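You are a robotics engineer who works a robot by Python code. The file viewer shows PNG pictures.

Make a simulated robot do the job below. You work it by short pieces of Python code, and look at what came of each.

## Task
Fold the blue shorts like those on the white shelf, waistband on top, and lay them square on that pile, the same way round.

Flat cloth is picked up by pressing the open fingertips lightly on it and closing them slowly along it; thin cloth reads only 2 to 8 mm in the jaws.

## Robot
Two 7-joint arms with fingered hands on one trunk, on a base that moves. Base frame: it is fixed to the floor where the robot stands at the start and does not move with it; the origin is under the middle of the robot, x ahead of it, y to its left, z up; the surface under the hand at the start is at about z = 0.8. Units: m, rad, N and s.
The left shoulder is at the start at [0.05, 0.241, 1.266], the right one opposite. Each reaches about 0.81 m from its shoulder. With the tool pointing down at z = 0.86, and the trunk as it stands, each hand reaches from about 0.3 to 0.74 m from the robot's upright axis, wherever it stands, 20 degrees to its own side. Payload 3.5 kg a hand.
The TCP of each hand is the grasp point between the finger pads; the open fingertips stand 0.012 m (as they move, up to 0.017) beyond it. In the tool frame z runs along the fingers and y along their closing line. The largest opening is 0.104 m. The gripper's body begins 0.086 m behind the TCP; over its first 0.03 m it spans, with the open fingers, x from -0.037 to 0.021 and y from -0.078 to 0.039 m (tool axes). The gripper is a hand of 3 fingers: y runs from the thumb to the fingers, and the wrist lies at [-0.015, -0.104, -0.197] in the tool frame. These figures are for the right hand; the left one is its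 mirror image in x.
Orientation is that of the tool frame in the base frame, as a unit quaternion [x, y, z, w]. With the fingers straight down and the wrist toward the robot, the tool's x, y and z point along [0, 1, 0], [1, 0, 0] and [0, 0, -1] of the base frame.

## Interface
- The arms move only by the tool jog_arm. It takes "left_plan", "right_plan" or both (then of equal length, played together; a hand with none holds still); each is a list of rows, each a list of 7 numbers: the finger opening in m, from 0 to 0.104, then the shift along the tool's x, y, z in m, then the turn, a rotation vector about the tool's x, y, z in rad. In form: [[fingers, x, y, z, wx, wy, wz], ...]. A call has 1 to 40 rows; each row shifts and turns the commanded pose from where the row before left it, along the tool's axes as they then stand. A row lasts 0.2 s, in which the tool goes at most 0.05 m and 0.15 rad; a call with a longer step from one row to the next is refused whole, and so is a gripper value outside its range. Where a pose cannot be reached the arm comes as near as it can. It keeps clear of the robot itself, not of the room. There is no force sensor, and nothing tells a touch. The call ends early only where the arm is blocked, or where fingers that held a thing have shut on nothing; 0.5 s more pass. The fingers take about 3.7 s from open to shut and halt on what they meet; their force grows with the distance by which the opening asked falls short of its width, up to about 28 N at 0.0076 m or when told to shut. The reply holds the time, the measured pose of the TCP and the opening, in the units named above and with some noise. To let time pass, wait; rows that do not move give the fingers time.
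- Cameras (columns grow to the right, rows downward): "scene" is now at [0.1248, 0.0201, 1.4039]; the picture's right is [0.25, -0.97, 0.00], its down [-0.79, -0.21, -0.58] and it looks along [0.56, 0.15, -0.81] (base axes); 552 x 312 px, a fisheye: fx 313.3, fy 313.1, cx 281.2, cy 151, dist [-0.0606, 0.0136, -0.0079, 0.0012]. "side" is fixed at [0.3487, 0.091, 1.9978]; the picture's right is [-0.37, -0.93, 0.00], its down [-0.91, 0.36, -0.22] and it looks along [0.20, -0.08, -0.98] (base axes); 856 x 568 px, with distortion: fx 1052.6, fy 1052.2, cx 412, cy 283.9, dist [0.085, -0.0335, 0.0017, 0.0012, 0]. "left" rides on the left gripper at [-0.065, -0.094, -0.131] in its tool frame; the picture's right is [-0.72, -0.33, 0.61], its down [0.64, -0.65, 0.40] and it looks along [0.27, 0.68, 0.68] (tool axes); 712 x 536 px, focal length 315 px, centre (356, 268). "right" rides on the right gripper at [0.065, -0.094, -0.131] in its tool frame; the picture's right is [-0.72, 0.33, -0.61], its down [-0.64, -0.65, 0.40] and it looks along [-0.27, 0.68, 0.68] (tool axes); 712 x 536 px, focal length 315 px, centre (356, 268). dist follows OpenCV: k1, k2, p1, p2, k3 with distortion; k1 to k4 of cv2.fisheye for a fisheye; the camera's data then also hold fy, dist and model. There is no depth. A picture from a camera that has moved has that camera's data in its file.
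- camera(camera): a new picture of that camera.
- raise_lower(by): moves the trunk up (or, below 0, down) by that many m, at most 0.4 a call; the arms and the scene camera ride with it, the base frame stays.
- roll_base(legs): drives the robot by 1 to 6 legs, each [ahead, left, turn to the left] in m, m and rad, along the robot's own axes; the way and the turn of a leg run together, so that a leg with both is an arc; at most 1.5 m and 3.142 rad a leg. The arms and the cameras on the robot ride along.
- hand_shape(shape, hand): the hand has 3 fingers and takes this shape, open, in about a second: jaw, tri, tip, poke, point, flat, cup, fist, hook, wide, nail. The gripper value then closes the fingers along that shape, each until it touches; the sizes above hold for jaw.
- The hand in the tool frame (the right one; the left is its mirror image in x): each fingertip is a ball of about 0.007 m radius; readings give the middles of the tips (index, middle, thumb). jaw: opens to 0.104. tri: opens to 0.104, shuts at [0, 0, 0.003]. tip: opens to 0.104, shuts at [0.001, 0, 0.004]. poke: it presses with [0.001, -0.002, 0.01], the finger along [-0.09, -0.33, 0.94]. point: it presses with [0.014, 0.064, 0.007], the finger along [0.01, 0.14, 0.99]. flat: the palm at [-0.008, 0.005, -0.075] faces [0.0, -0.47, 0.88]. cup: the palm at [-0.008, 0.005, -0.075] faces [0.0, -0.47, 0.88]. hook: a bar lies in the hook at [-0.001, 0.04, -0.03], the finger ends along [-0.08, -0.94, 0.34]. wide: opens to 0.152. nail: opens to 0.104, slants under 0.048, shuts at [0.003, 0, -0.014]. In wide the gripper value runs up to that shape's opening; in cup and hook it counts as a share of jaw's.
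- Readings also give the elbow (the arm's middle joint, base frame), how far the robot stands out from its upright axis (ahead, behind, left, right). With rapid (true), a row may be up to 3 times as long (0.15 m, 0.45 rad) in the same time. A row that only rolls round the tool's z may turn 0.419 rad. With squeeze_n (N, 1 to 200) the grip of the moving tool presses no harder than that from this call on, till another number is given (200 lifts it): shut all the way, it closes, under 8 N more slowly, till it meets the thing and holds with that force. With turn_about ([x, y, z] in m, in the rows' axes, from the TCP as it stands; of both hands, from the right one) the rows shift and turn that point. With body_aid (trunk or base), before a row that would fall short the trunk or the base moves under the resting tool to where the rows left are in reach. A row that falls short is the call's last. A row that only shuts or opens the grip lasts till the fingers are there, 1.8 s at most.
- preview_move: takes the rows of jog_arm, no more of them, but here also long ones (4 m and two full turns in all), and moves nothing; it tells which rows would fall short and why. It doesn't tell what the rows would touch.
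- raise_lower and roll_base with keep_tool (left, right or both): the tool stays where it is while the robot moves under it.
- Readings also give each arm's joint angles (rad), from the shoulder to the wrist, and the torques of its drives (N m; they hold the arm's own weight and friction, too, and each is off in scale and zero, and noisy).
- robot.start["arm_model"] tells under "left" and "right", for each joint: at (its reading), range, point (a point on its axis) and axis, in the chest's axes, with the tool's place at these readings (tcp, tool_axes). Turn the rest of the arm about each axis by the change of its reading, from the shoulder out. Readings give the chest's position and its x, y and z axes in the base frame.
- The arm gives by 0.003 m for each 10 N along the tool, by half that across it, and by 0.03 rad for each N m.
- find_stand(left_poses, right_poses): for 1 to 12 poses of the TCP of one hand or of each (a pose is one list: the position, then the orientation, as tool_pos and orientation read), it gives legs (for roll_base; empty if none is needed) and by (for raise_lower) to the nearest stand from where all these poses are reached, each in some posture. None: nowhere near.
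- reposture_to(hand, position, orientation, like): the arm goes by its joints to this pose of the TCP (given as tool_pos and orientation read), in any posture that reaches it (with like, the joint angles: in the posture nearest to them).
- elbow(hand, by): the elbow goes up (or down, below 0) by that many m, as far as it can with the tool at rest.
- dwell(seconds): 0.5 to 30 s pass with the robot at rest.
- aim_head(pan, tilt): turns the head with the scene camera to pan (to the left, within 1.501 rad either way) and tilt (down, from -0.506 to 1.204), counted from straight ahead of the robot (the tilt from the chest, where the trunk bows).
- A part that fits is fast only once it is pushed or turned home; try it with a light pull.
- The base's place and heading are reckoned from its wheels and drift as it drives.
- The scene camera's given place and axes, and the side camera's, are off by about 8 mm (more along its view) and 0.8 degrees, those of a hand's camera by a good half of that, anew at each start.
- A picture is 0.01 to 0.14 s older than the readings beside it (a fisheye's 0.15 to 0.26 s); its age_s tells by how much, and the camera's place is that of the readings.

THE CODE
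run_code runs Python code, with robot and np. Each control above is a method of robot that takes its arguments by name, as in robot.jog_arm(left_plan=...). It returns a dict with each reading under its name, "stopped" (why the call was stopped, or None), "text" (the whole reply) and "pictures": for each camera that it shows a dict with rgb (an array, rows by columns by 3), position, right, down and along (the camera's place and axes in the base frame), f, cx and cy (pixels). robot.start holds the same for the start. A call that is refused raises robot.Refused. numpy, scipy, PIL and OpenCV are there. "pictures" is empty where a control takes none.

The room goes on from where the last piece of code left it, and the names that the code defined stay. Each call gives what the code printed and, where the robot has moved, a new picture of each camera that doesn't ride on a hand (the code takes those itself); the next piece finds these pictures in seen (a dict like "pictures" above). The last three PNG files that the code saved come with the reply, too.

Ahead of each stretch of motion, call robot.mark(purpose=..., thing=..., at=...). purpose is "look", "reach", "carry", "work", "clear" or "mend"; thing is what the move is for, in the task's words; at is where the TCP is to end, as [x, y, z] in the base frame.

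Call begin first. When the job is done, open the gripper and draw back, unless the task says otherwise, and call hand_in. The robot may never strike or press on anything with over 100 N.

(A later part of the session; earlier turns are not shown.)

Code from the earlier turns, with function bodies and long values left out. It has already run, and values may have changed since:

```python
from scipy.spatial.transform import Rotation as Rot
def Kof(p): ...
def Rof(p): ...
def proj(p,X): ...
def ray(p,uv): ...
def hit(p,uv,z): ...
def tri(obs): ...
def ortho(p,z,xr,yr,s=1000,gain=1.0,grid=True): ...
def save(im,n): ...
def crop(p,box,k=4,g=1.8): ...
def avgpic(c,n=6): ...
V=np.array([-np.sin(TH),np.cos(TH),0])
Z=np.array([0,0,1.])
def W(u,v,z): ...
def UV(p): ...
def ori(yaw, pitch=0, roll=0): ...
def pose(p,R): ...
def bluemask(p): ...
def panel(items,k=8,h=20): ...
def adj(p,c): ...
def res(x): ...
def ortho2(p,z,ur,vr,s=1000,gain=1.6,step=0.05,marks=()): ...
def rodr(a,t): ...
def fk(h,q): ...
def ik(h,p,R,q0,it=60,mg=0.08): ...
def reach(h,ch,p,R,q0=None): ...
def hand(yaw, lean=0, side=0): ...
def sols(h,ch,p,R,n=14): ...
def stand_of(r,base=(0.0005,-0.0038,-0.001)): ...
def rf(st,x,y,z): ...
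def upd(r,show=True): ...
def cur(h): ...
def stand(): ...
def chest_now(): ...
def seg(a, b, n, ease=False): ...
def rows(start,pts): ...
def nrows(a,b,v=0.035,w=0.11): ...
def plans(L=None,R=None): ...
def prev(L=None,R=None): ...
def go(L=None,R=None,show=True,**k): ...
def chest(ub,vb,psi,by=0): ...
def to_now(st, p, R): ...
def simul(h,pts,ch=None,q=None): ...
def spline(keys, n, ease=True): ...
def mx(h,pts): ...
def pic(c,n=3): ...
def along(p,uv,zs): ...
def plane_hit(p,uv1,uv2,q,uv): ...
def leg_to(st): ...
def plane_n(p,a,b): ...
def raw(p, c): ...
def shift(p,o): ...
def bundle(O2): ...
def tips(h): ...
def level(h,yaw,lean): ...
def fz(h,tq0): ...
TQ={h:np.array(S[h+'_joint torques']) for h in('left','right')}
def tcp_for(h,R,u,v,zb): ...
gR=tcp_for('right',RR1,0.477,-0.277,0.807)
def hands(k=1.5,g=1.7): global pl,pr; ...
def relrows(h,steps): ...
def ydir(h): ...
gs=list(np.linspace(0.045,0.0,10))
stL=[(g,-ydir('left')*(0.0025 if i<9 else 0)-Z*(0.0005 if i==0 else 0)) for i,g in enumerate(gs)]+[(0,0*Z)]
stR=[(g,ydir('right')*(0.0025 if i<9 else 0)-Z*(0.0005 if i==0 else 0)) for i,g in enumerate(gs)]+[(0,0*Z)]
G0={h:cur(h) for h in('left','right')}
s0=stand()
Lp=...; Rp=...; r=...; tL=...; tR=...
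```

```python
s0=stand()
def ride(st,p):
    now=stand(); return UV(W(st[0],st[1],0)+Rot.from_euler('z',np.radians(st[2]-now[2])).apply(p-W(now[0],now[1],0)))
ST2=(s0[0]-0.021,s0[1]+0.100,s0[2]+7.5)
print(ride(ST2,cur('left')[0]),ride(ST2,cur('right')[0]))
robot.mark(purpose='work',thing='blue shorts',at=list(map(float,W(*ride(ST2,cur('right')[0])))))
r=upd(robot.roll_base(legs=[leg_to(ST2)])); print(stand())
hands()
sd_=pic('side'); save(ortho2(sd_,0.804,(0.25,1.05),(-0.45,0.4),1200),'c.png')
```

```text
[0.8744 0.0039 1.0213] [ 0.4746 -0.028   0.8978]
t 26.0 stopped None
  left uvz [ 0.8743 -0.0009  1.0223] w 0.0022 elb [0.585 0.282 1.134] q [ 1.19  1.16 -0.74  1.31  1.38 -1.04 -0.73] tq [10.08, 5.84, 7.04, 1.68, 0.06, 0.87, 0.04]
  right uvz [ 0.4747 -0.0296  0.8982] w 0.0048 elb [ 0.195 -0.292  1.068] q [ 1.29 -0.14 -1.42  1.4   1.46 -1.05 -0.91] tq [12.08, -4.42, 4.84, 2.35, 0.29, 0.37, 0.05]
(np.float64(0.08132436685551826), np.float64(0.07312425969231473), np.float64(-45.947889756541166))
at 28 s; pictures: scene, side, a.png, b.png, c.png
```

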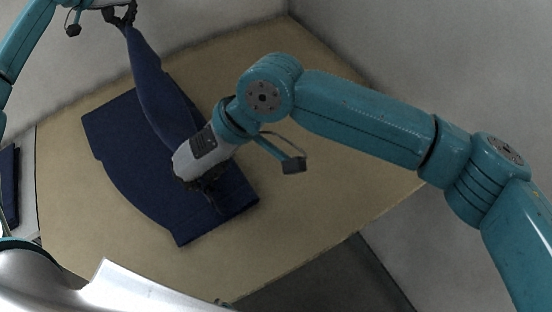

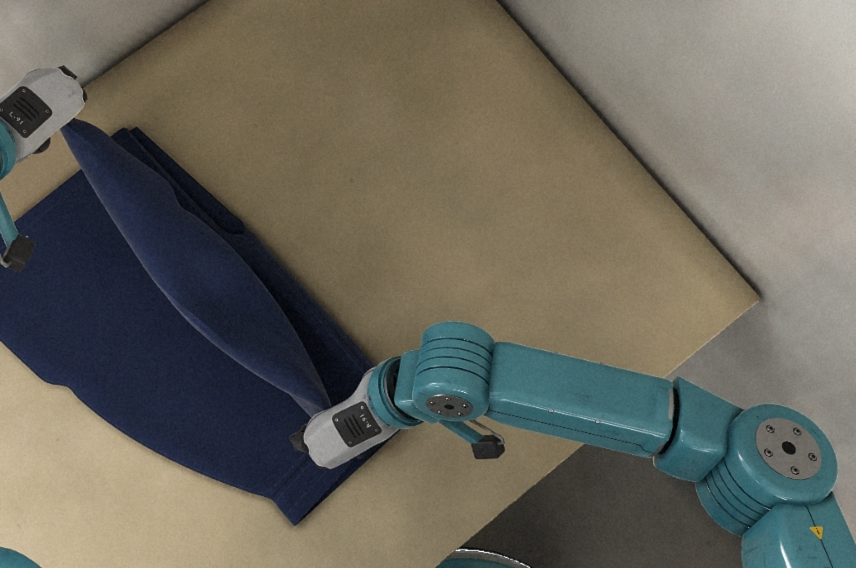

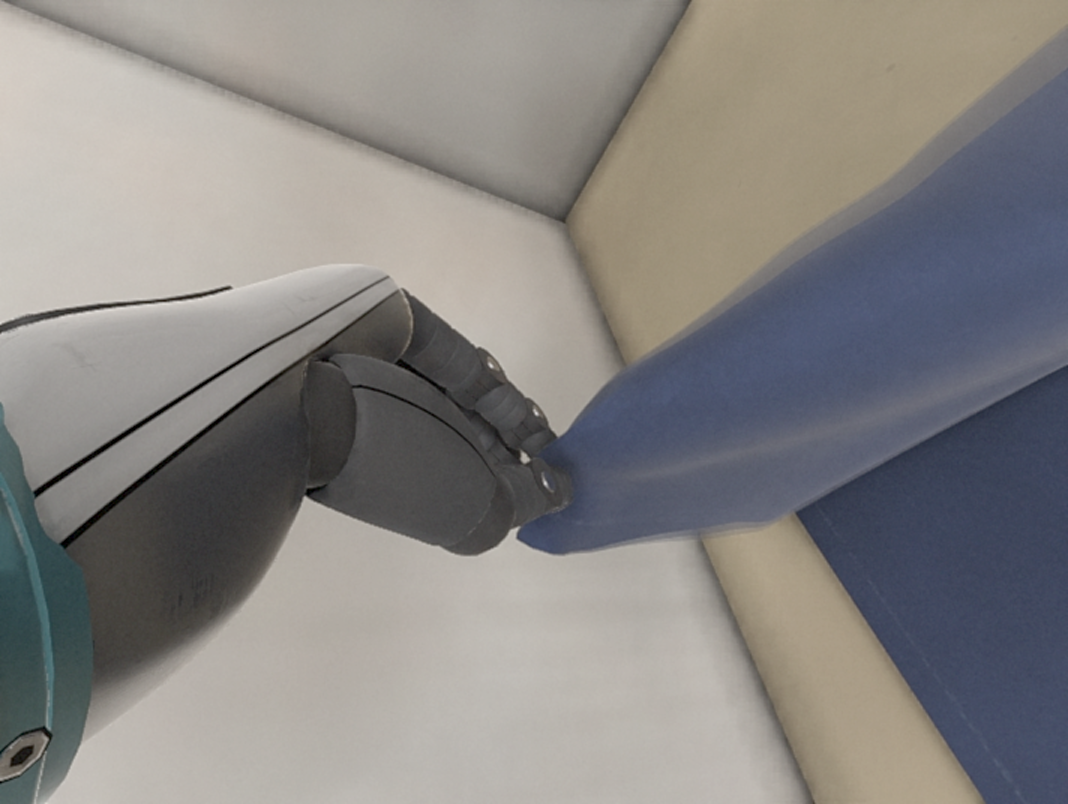

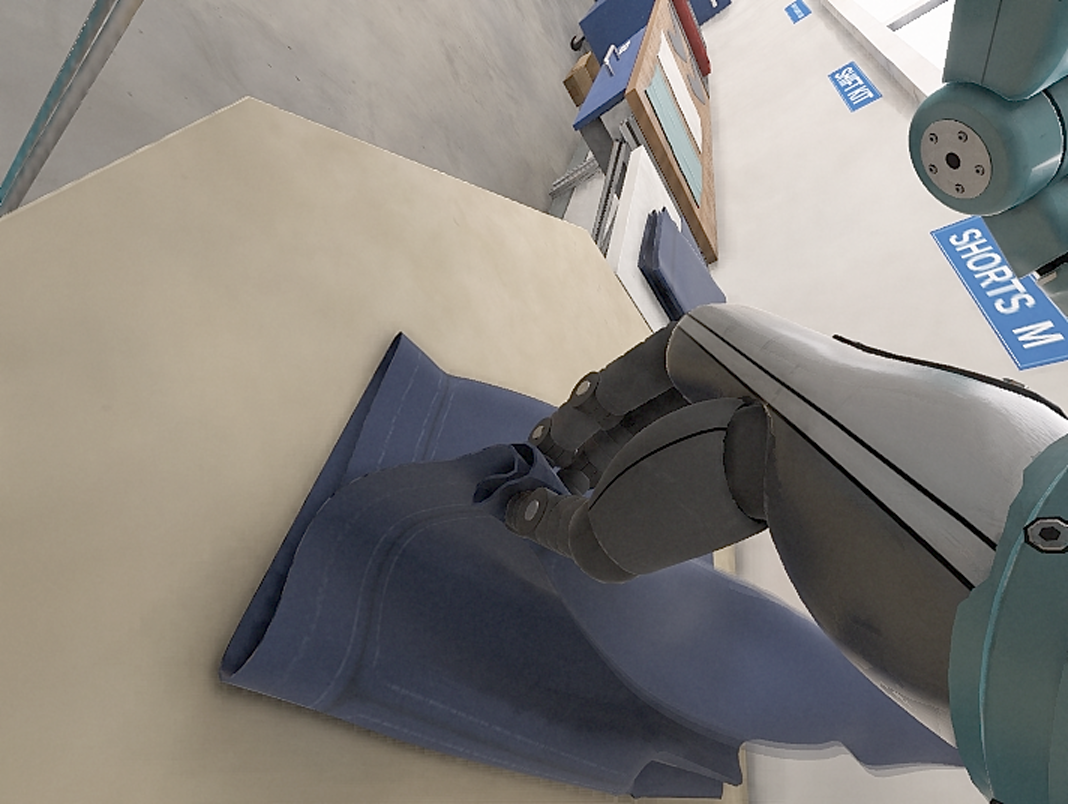

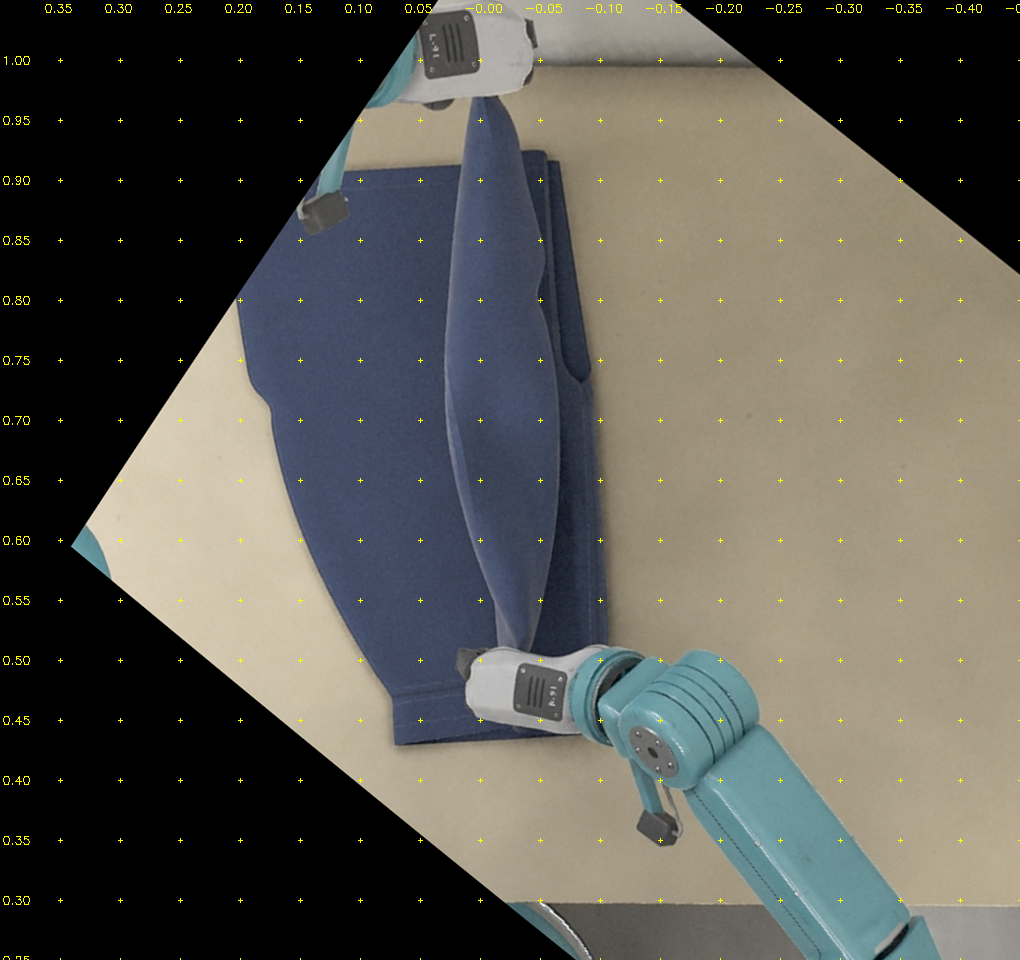

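```python
eL=W(0.872,0.143,0.830); eR=W(0.468,-0.003,0.828)
RL2=hand(-88,18,15); RR2=hand(85,-12,-8)
Lp=spline([cur('left')+(0,),(W(0.872,0.085,0.945),hand(-85,21,9),0),(eL,RL2,0)],9)
Rp=spline([cur('right')+(0,),(W(0.471,-0.016,0.868),hand(84,-13,-3),0),(eR,RR2,0)],9)
print([round(float(np.linalg.norm(a[0]-b[0])),3) for a,b in zip(Lp,Rp)],mx('left',Lp))
r=prev(Lp,Rp)
if 'every row' in r['text']:
    robot.mark(purpose='work',thing='blue shorts',at=list(map(float,eL)))
    go(Lp,Rp); hands()
    sd_=pic('side'); save(ortho2(sd_,0.806,(0.35,1.0),(-0.3,0.35),1600),'c.png')
```

```text
[0.419, 0.419, 0.42, 0.421, 0.422, 0.424, 0.426, 0.428, 0.43] (np.float64(0.032), np.float64(0.046))
every row is in reach
left fingertips at the last pose, as now bent (base frame): [[0.79, 0.383, 0.828], [0.802, 0.395, 0.833], [0.789, 0.398, 0.828]]
right fingertips at the last pose, as now bent (base frame): [[0.44, 0.143, 0.821], [0.457, 0.148, 0.825], [0.448, 0.129, 0.828]]
t 29.9 stopped None
  left uvz [0.8719 0.1436 0.831 ] w 0.0013 elb [0.563 0.293 1.07 ] q [ 0.73  1.08 -0.47  0.56  2.19 -1.13 -1.96] tq [7.4, 10.93, 3.86, 1.97, 0.4, 0.1, 0.06]
  right uvz [ 0.4674 -0.0028  0.8287] w 0.0046 elb [ 0.214 -0.249  1.062] q [ 1.27 -0.29 -1.61  1.26  1.36 -1.02 -0.85] tq [11.24, -4.62, 3.79, 2.26, 0.15, 0.04, 0.05]
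  err left [-0.1  0.6  1. ] mm 0.17 deg
  err right [-0.6  0.2  0.7] mm 0.24 deg
at 30 s; pictures: scene, side, a.png, b.png, c.png
```

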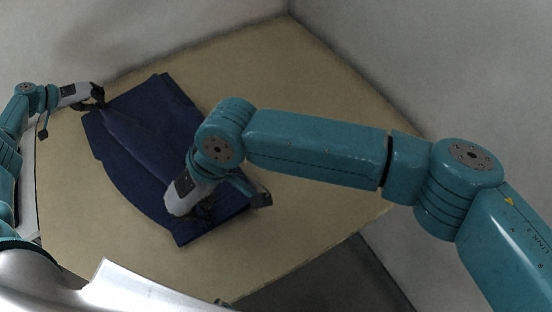

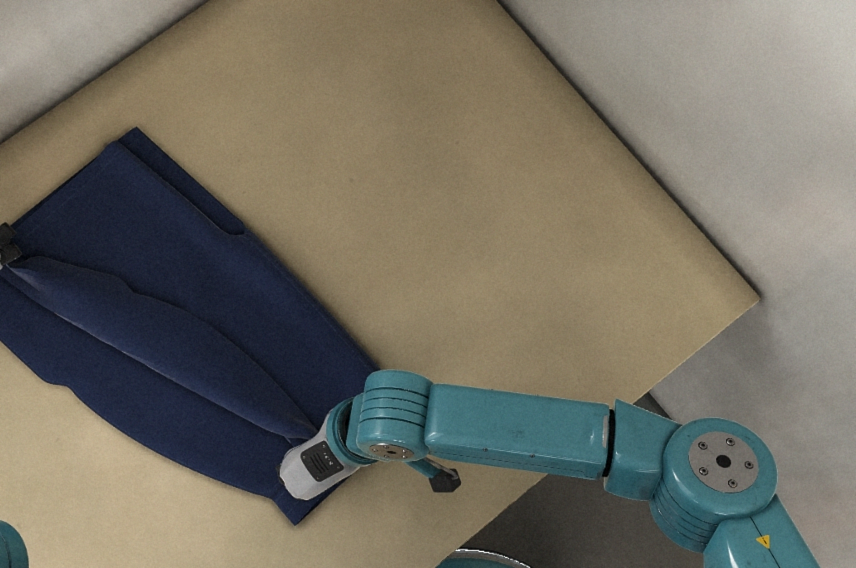

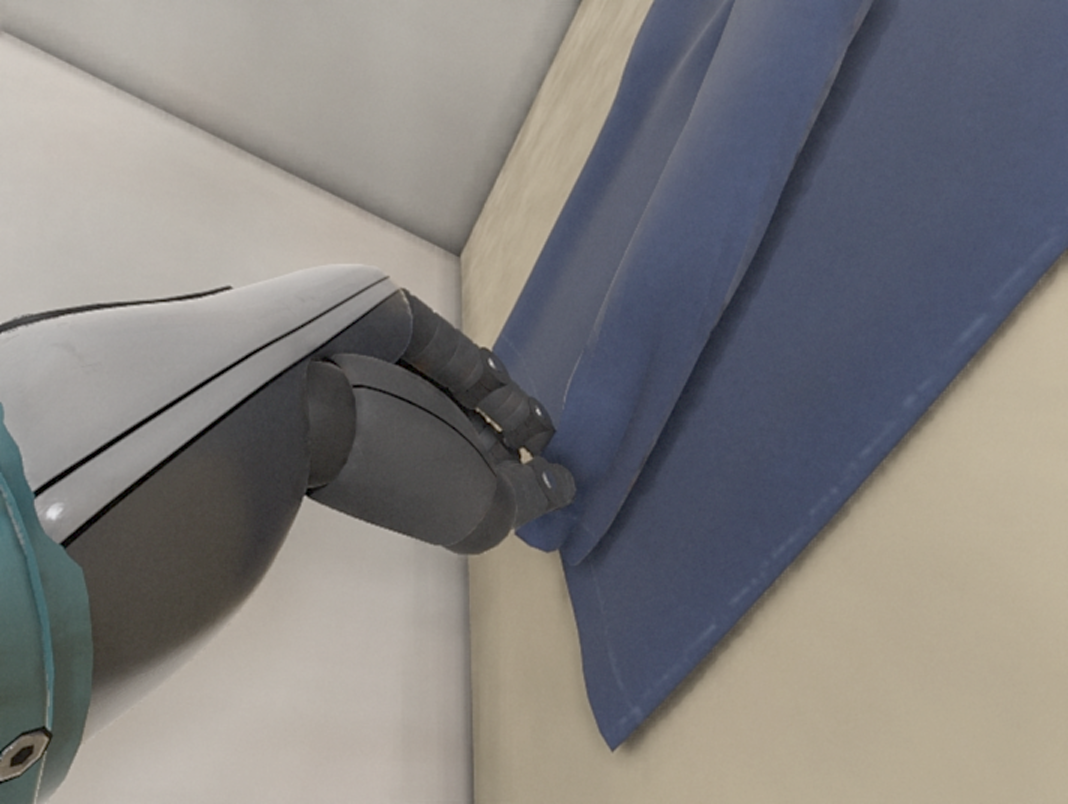

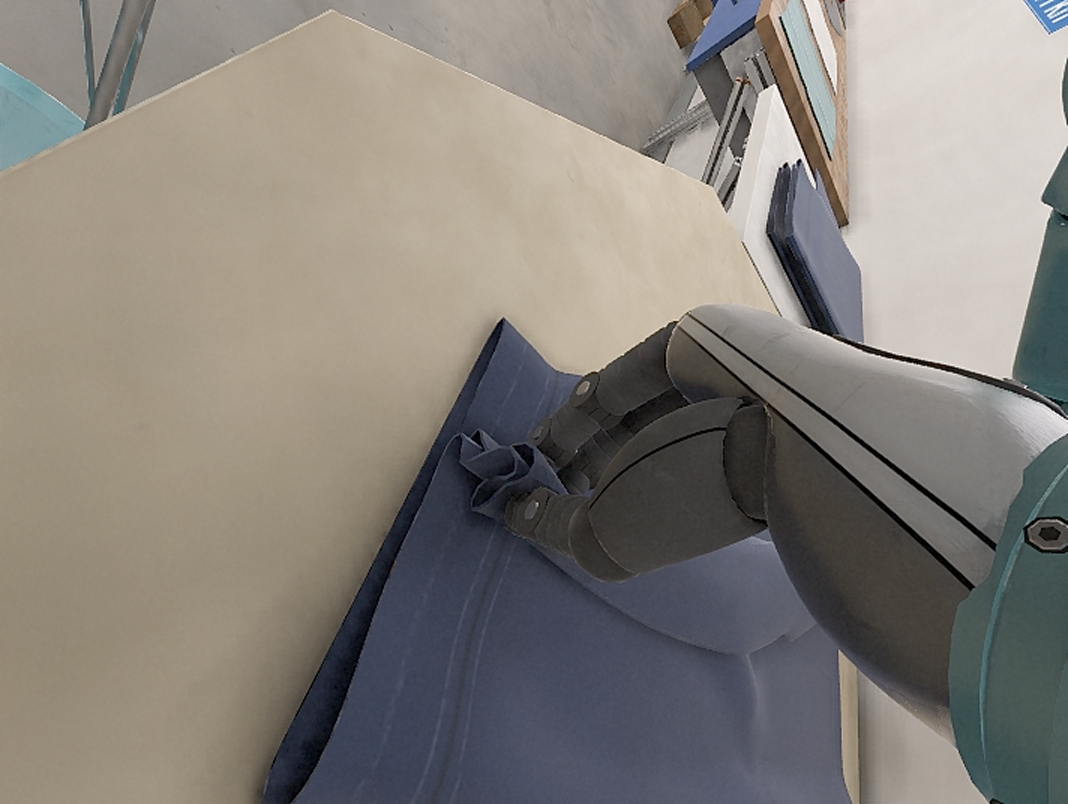

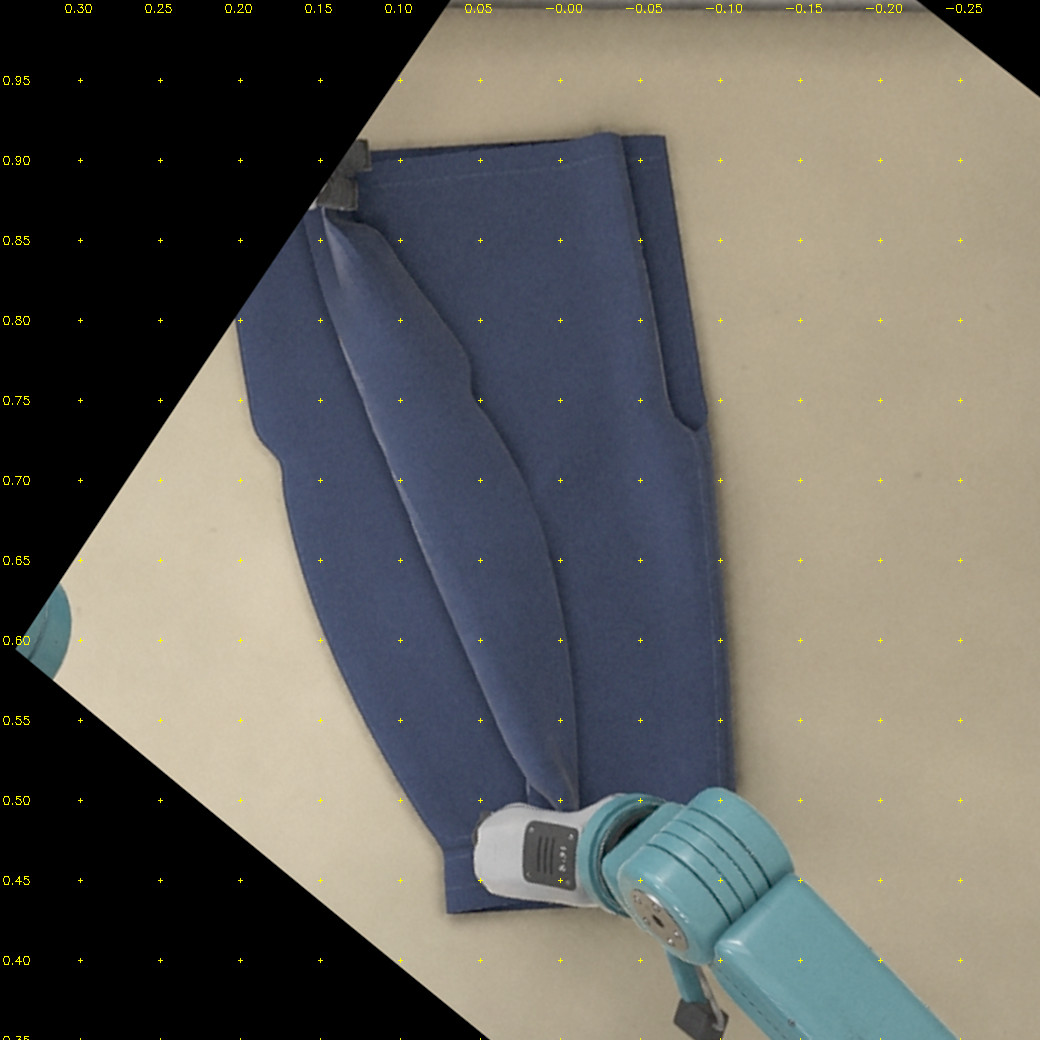

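```python
gs=np.linspace(0.01,0.055,9)
st_=[(g,V*0.0028) for g in gs]
robot.mark(purpose='clear',thing='blue shorts',at=list(map(float,cur('left')[0]+0.025*V)))
r=upd(robot.jog_arm(left_plan=relrows('left',st_),right_plan=relrows('right',st_)))
hands()
sd_=pic('side'); save(ortho2(sd_,0.806,(0.35,1.0),(-0.3,0.35),1600),'c.png')
```

```text
t 32.5 stopped None
  left uvz [0.8718 0.1683 0.8308] w 0.0519 elb [0.564 0.291 1.073] q [ 0.76  1.08 -0.45  0.46  2.18 -1.2  -2.02] tq [7.07, 10.92, 4.36, 1.87, 0.61, 0.03, 0.04]
  right uvz [0.4676 0.0224 0.8278] w 0.0528 elb [ 0.22  -0.231  1.062] q [ 1.25 -0.35 -1.63  1.23  1.33 -1.01 -0.81] tq [10.93, -5.62, 4.45, 2.28, 0.2, 0.33, 0.02]
at 33 s; pictures: scene, side, a.png, b.png, c.png
```

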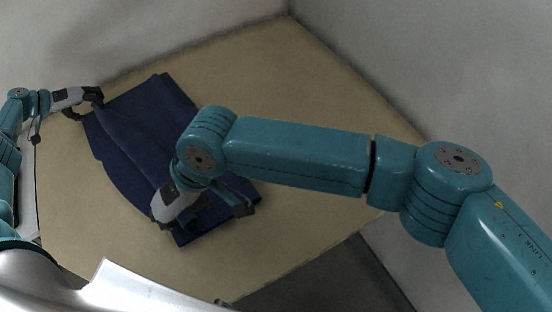

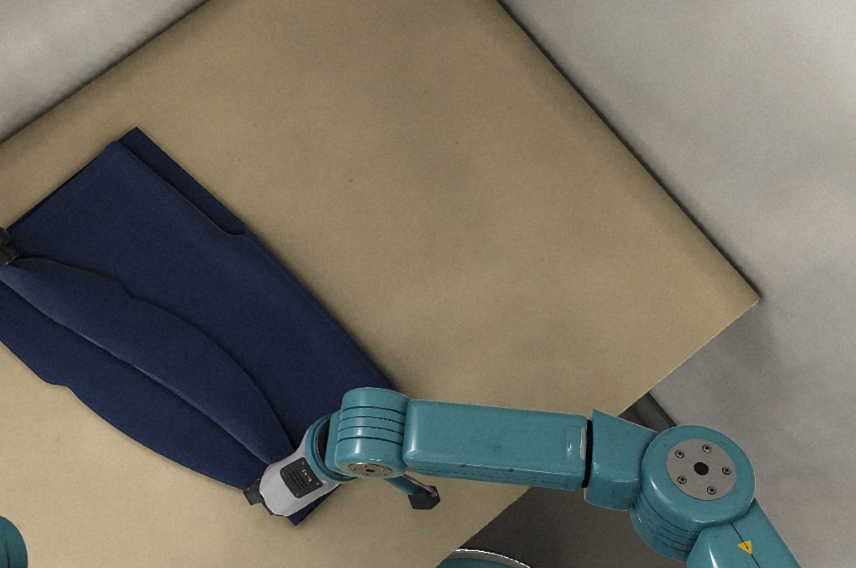

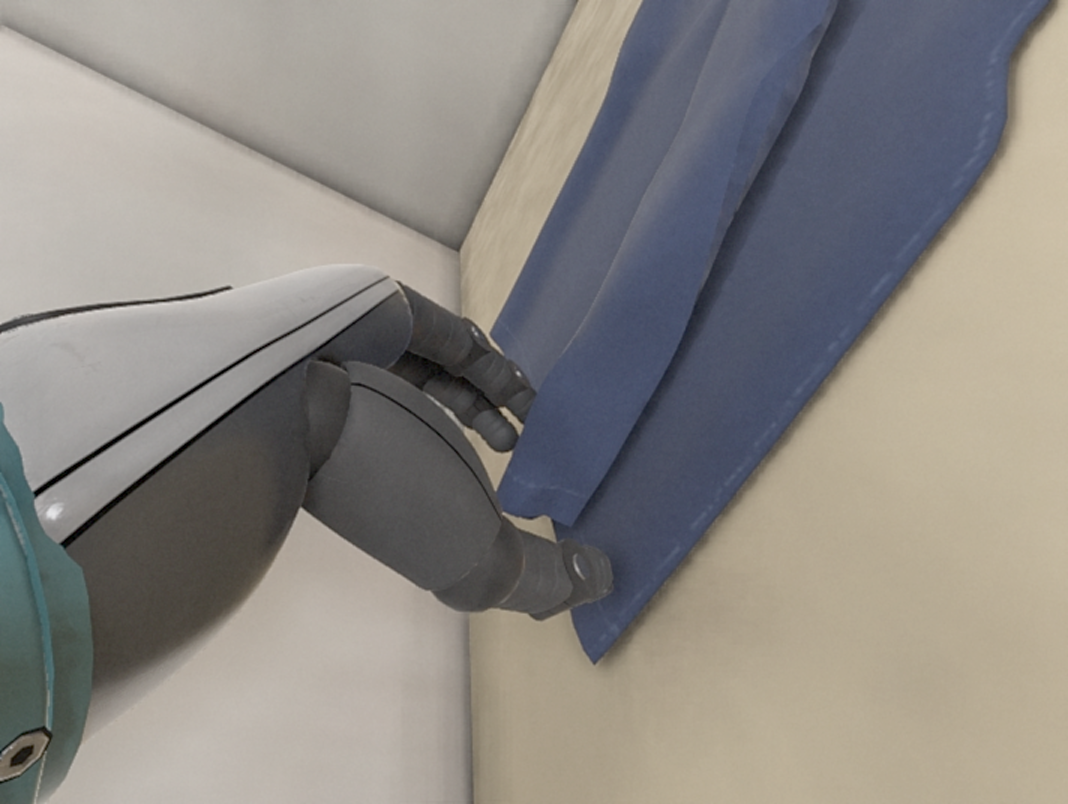

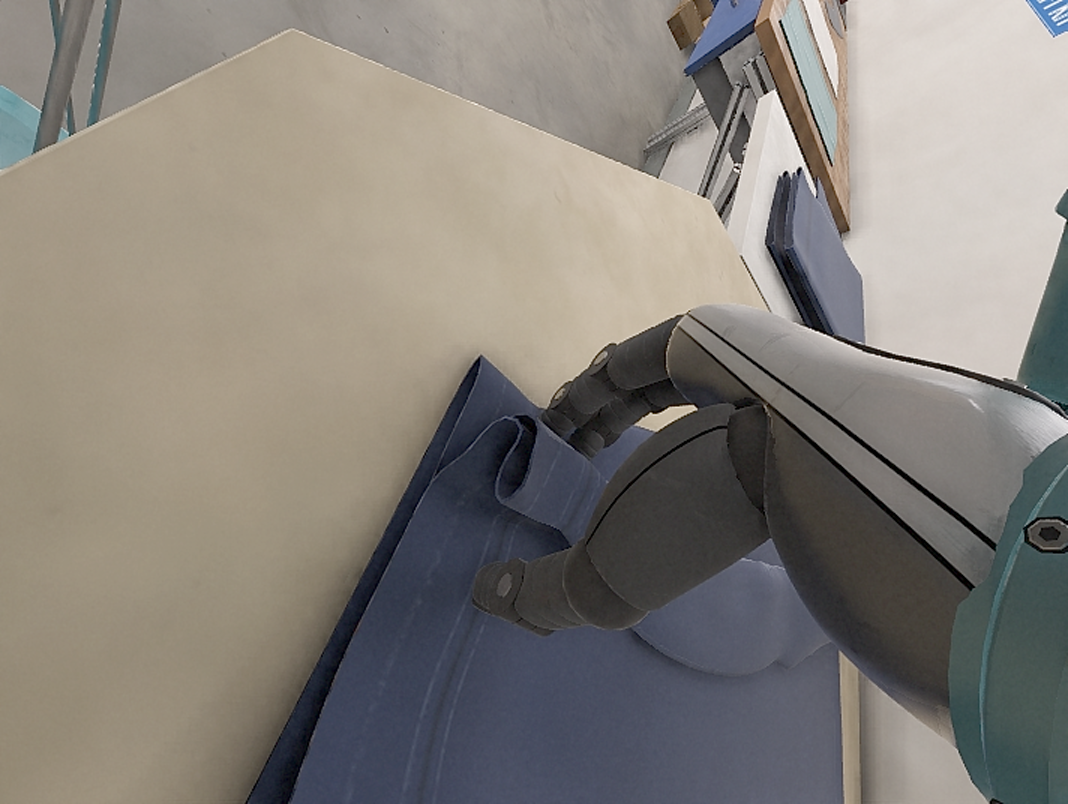

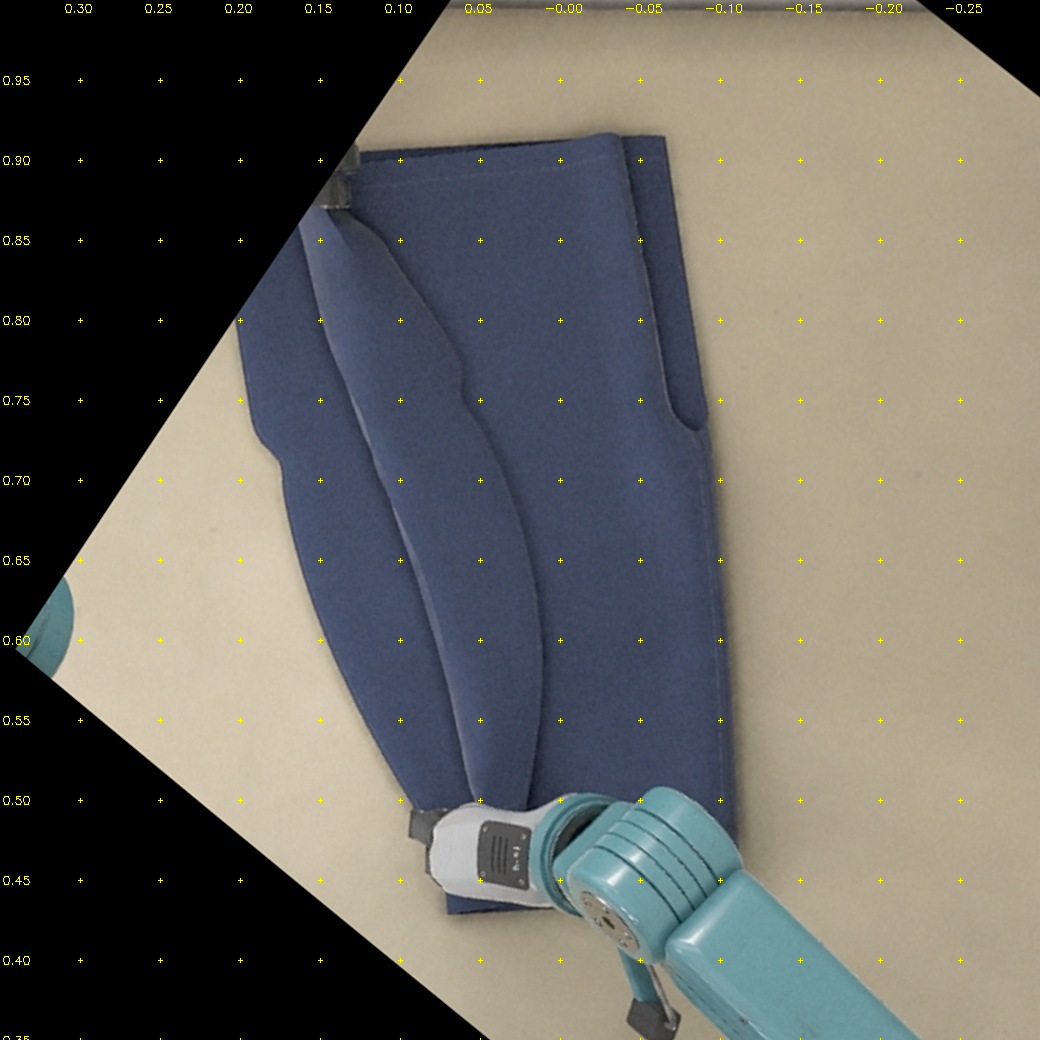

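```python
s0=stand(); ST3=(s0[0]+0.0,s0[1]+0.065,s0[2]+4.5)
print(ride(ST3,cur('left')[0]),ride(ST3,cur('right')[0]),UV(tips('left')),UV(tips('right')))
robot.mark(purpose='work',thing='blue shorts',at=list(map(float,W(*ride(ST3,cur('right')[0])))))
r=upd(robot.roll_base(legs=[leg_to(ST3)])); print(stand())
hands()
sd_=pic('side'); save(ortho2(sd_,0.806,(0.35,1.0),(-0.3,0.35),1600),'c.png')
```

```text
[0.8619 0.295  0.8308] [0.4704 0.1178 0.8278] [[0.8655 0.1345 0.8339]
 [0.8819 0.1337 0.8384]
 [0.8742 0.2019 0.8197]] [[ 0.4659  0.0553  0.8184]
 [ 0.483   0.0551  0.8209]
 [ 0.4646 -0.0129  0.8296]]
t 34.1 stopped None
  left uvz [0.8619 0.2971 0.8306] w 0.0528 elb [0.546 0.394 1.073] q [ 0.76  1.08 -0.45  0.46  2.18 -1.2  -2.02] tq [7.32, 11.04, 3.96, 2.25, 0.61, -0.09, 0.02]
  right uvz [0.4709 0.1191 0.8274] w 0.0548 elb [ 0.244 -0.154  1.061] q [ 1.25 -0.35 -1.63  1.22  1.33 -1.01 -0.81] tq [10.63, -5.58, 4.62, 2.28, 0.2, 0.34, 0.05]
(np.float64(0.08267297133846786), np.float64(0.13596613479123718), np.float64(-41.13504427744225))
at 34 s; pictures: scene, side, a.png, b.png, c.png
```

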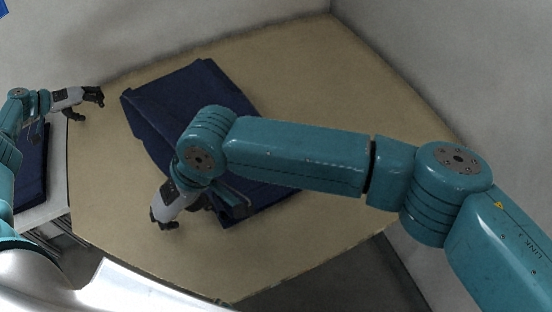

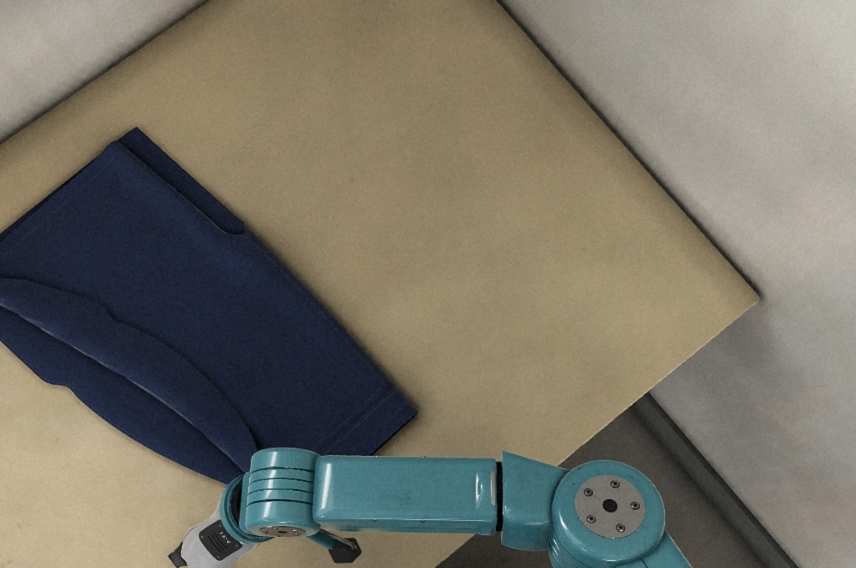

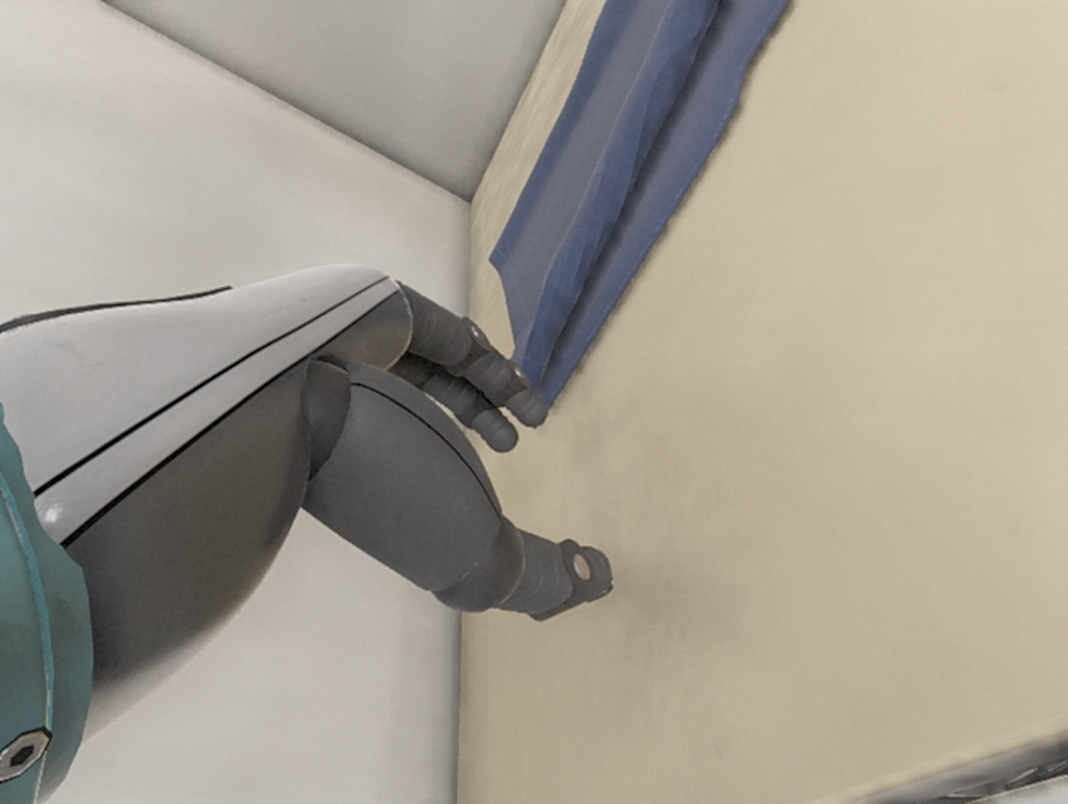

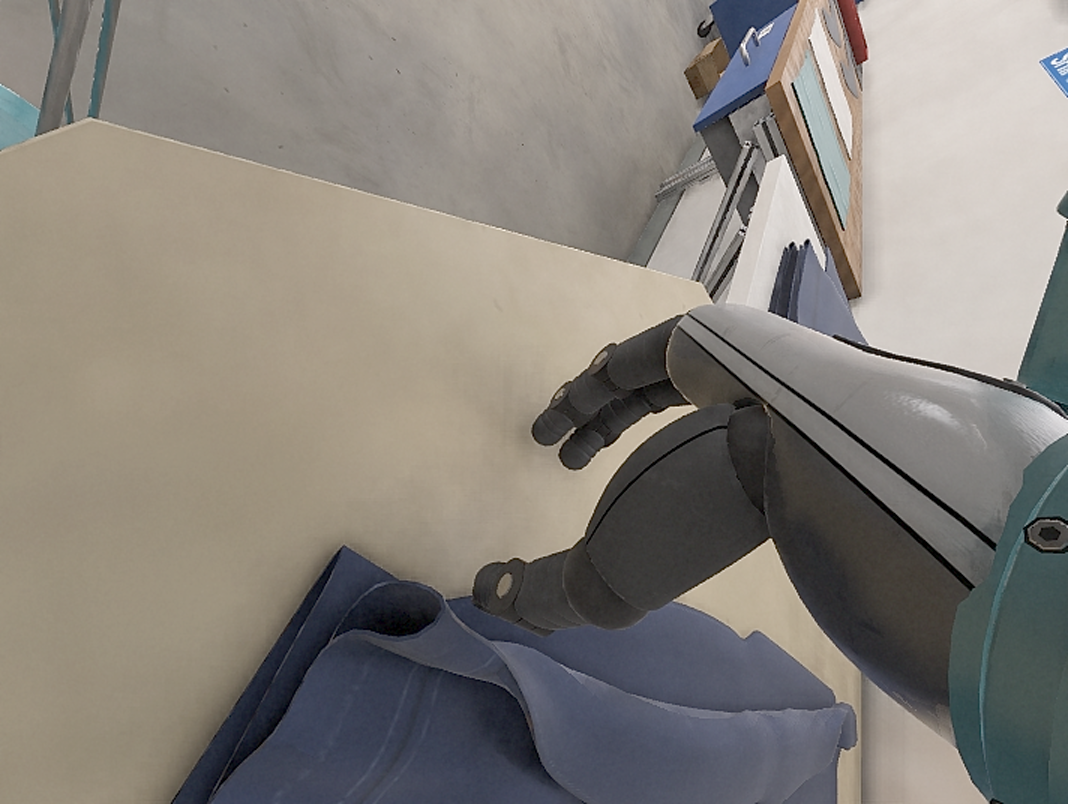

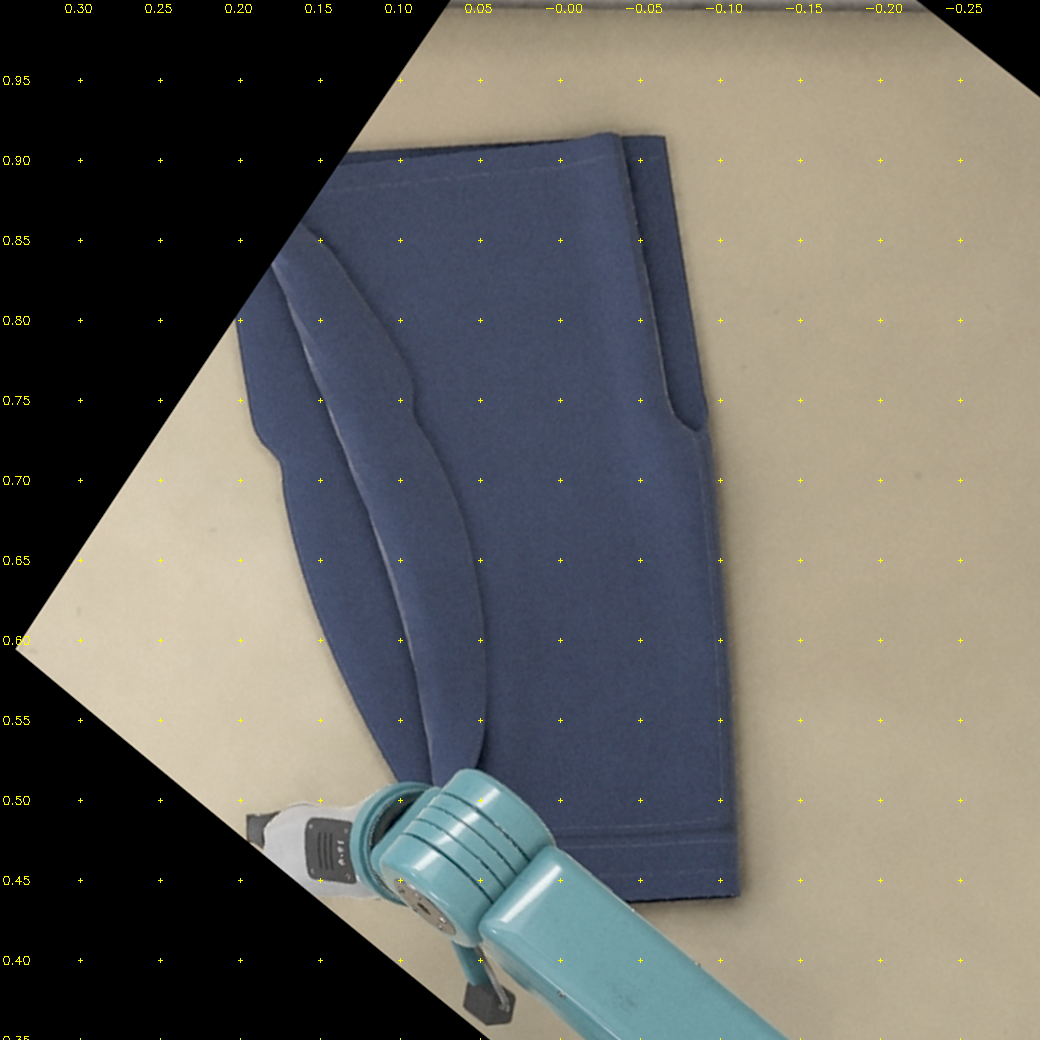

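```python
Rk=hand(12,0,0)
kL=[cur('left')+(0.053,),(W(0.82,0.25,0.885),hand(-68,12,10),0.075),(W(0.70,0.07,0.89),hand(-12,0,2),0.104),(W(0.665,0.018,0.85),Rk,0.104)]
Lp=spline(kL,17)
Lp+=seg(Lp[-1],(W(0.665,0.018,0.8205),Rk,0.104),2)
kR=[cur('right')+(0.055,),(W(0.465,0.09,0.875),hand(75,-10,-4),0.065),(W(0.48,-0.15,0.90),hand(20,0,5),0.09),(W(0.52,-0.19,0.90),hand(0,0,8),0.09)]
Rp=spline(kR,19)
print(mx('left',Lp),mx('right',Rp))
sweep=seg(Lp[-1],(W(0.655,0.125,0.8205),Rk,0.104),7)+seg((W(0.655,0.125,0.8205),Rk,0.104),(W(0.648,0.195,0.832),Rk,0.104),5)
prev(Lp+sweep,Rp+[Rp[-1]]*len(sweep))
simul('left',Lp+sweep); simul('right',Rp)
```

```text
(np.float64(0.028), np.float64(0.127)) (np.float64(0.031), np.float64(0.102))
every row is in reach
left fingertips at the last pose, as now bent (base frame): [[0.594, 0.39, 0.828], [0.586, 0.405, 0.828], [0.53, 0.362, 0.829]]
right fingertips at the last pose, as now bent (base frame): [[0.584, -0.011, 0.9], [0.589, -0.027, 0.9], [0.52, -0.038, 0.892]]
left 0 0.000 [ 0.5   1.21 -0.4   0.82  2.28 -1.   -1.81] elb [0.52 0.44 1.08] wr [0.79 0.43 1.01]
left 3 0.000 [ 0.21  1.54 -0.45  1.42  2.28 -0.49 -1.17] elb [0.51 0.48 1.16] wr [0.74 0.36 1.06]
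left 6 0.000 [ 0.12  1.53 -0.32  1.81  1.03 -0.5   0.39] elb [0.51 0.48 1.16] wr [0.68 0.28 1.07]
left 9 0.000 [ 0.39  1.12 -0.35  2.01  0.58 -1.21  0.85] elb [0.51 0.43 1.05] wr [0.62 0.18 1.08]
left 12 0.000 [ 0.61  0.81 -0.49  2.01  0.34 -1.68  1.13] elb [0.52 0.35 1.  ] wr [0.59 0.09 1.08]
left 15 0.000 [ 0.68  0.59 -0.6   1.88  0.14 -1.87  1.35] elb [0.51 0.29 0.97] wr [0.56 0.03 1.06]
left 18 0.000 [ 0.65  0.54 -0.64  1.79  0.07 -1.82  1.43] elb [0.5  0.28 0.96] wr [0.56 0.01 1.02]
left 21 0.000 [ 0.53  0.66 -0.58  1.93  0.12 -1.82  1.45] elb [0.49 0.32 0.96] wr [0.56 0.06 1.02]
left 24 0.000 [ 0.4   0.78 -0.49  2.05  0.17 -1.78  1.47] elb [0.49 0.37 0.97] wr [0.55 0.1  1.02]
left 27 0.000 [ 0.24  0.92 -0.39  2.15  0.24 -1.73  1.51] elb [0.48 0.42 1.  ] wr [0.55 0.15 1.02]
left 30 0.000 [ 0.05  1.06 -0.24  2.23  0.32 -1.64  1.57] elb [0.47 0.46 1.03] wr [0.54 0.19 1.03]
right 0 0.000 [ 1.27 -0.32 -1.61  1.28  1.32 -1.02 -0.73] elb [ 0.24 -0.16  1.07] wr [0.44 0.04 1.05]
right 3 0.000 [ 1.32 -0.2  -1.55  1.47  1.25 -1.03 -0.44] elb [ 0.23 -0.2   1.07] wr [0.42 0.01 1.08]
right 6 0.000 [ 1.32  0.01 -1.5   1.66  1.14 -1.02 -0.16] elb [ 0.2  -0.25  1.07] wr [ 0.4  -0.05  1.09]
right 9 0.000 [ 1.3   0.24 -1.42  1.76  1.08 -1.    0.01] elb [ 0.15 -0.3   1.07] wr [ 0.38 -0.13  1.09]
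right 12 0.000 [ 1.27  0.36 -1.34  1.73  1.04 -0.98  0.17] elb [ 0.12 -0.33  1.07] wr [ 0.37 -0.2   1.09]
right 15 0.000 [ 1.25  0.36 -1.31  1.69  0.87 -0.99  0.4 ] elb [ 0.12 -0.32  1.06] wr [ 0.37 -0.21  1.08]
right 18 0.000 [ 1.23  0.31 -1.28  1.62  0.71 -1.03  0.58] elb [ 0.13 -0.31  1.05] wr [ 0.39 -0.21  1.08]
at 34 s; pictures: scene, side
```

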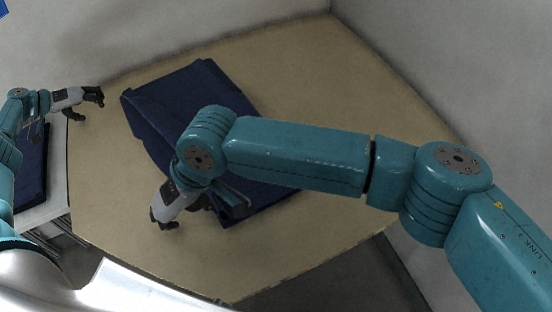

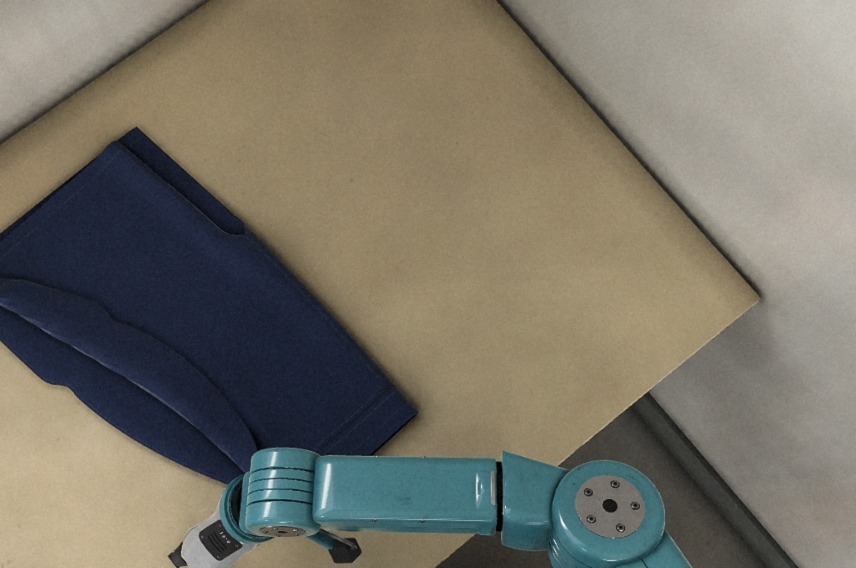

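```python
kR=[cur('right')+(0.055,),(W(0.468,0.115,0.868),hand(82,-11,-6),0.06),(W(0.465,0.04,0.895),hand(65,-8,-2),0.07),(W(0.48,-0.15,0.90),hand(20,0,5),0.09),(W(0.52,-0.19,0.90),hand(0,0,8),0.09)]
Rp=spline(kR,19)
r=prev(Lp,Rp)
if 'every row' in r['text']:
    robot.mark(purpose='mend',thing='blue shorts',at=list(map(float,Lp[-1][0])))
    go(Lp,Rp); hands()
    sd_=pic('side'); save(ortho2(sd_,0.806,(0.35,1.0),(-0.3,0.35),1600,marks=UV(tips('left'))),'c.png'); print(UV(tips('left')))
```

```text
every row is in reach
left fingertips at the last pose, as now bent (base frame): [[0.663, 0.227, 0.817], [0.654, 0.242, 0.817], [0.599, 0.198, 0.818]]
right fingertips at the last pose, as now bent (base frame): [[0.585, -0.011, 0.9], [0.59, -0.027, 0.9], [0.52, -0.037, 0.892]]
t 38.4 stopped None
  left uvz [0.6651 0.0182 0.8205] w 0.1034 elb [0.502 0.279 0.967] q [ 0.67  0.56 -0.68  1.78  0.1  -1.82  1.46] tq [9.67, 2.84, 5.1, 3.94, -0.66, 0.23, 0.02]
  right uvz [ 0.5193 -0.1902  0.8995] w 0.0898 elb [ 0.132 -0.317  1.058] q [ 1.25  0.31 -1.3   1.62  0.72 -1.01  0.6 ] tq [13.79, -1.74, 4.9, 2.53, -0.36, 0.62, 0.02]
  err left [0.1 0.2 0. ] mm 0.33 deg
  err right [-0.7 -0.2 -0.5] mm 0.6 deg
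[[0.723  0.0248 0.818 ]
 [0.7207 0.0411 0.8165]
 [0.6072 0.0062 0.8184]]
at 38 s; pictures: scene, side, a.png, b.png, c.png
```

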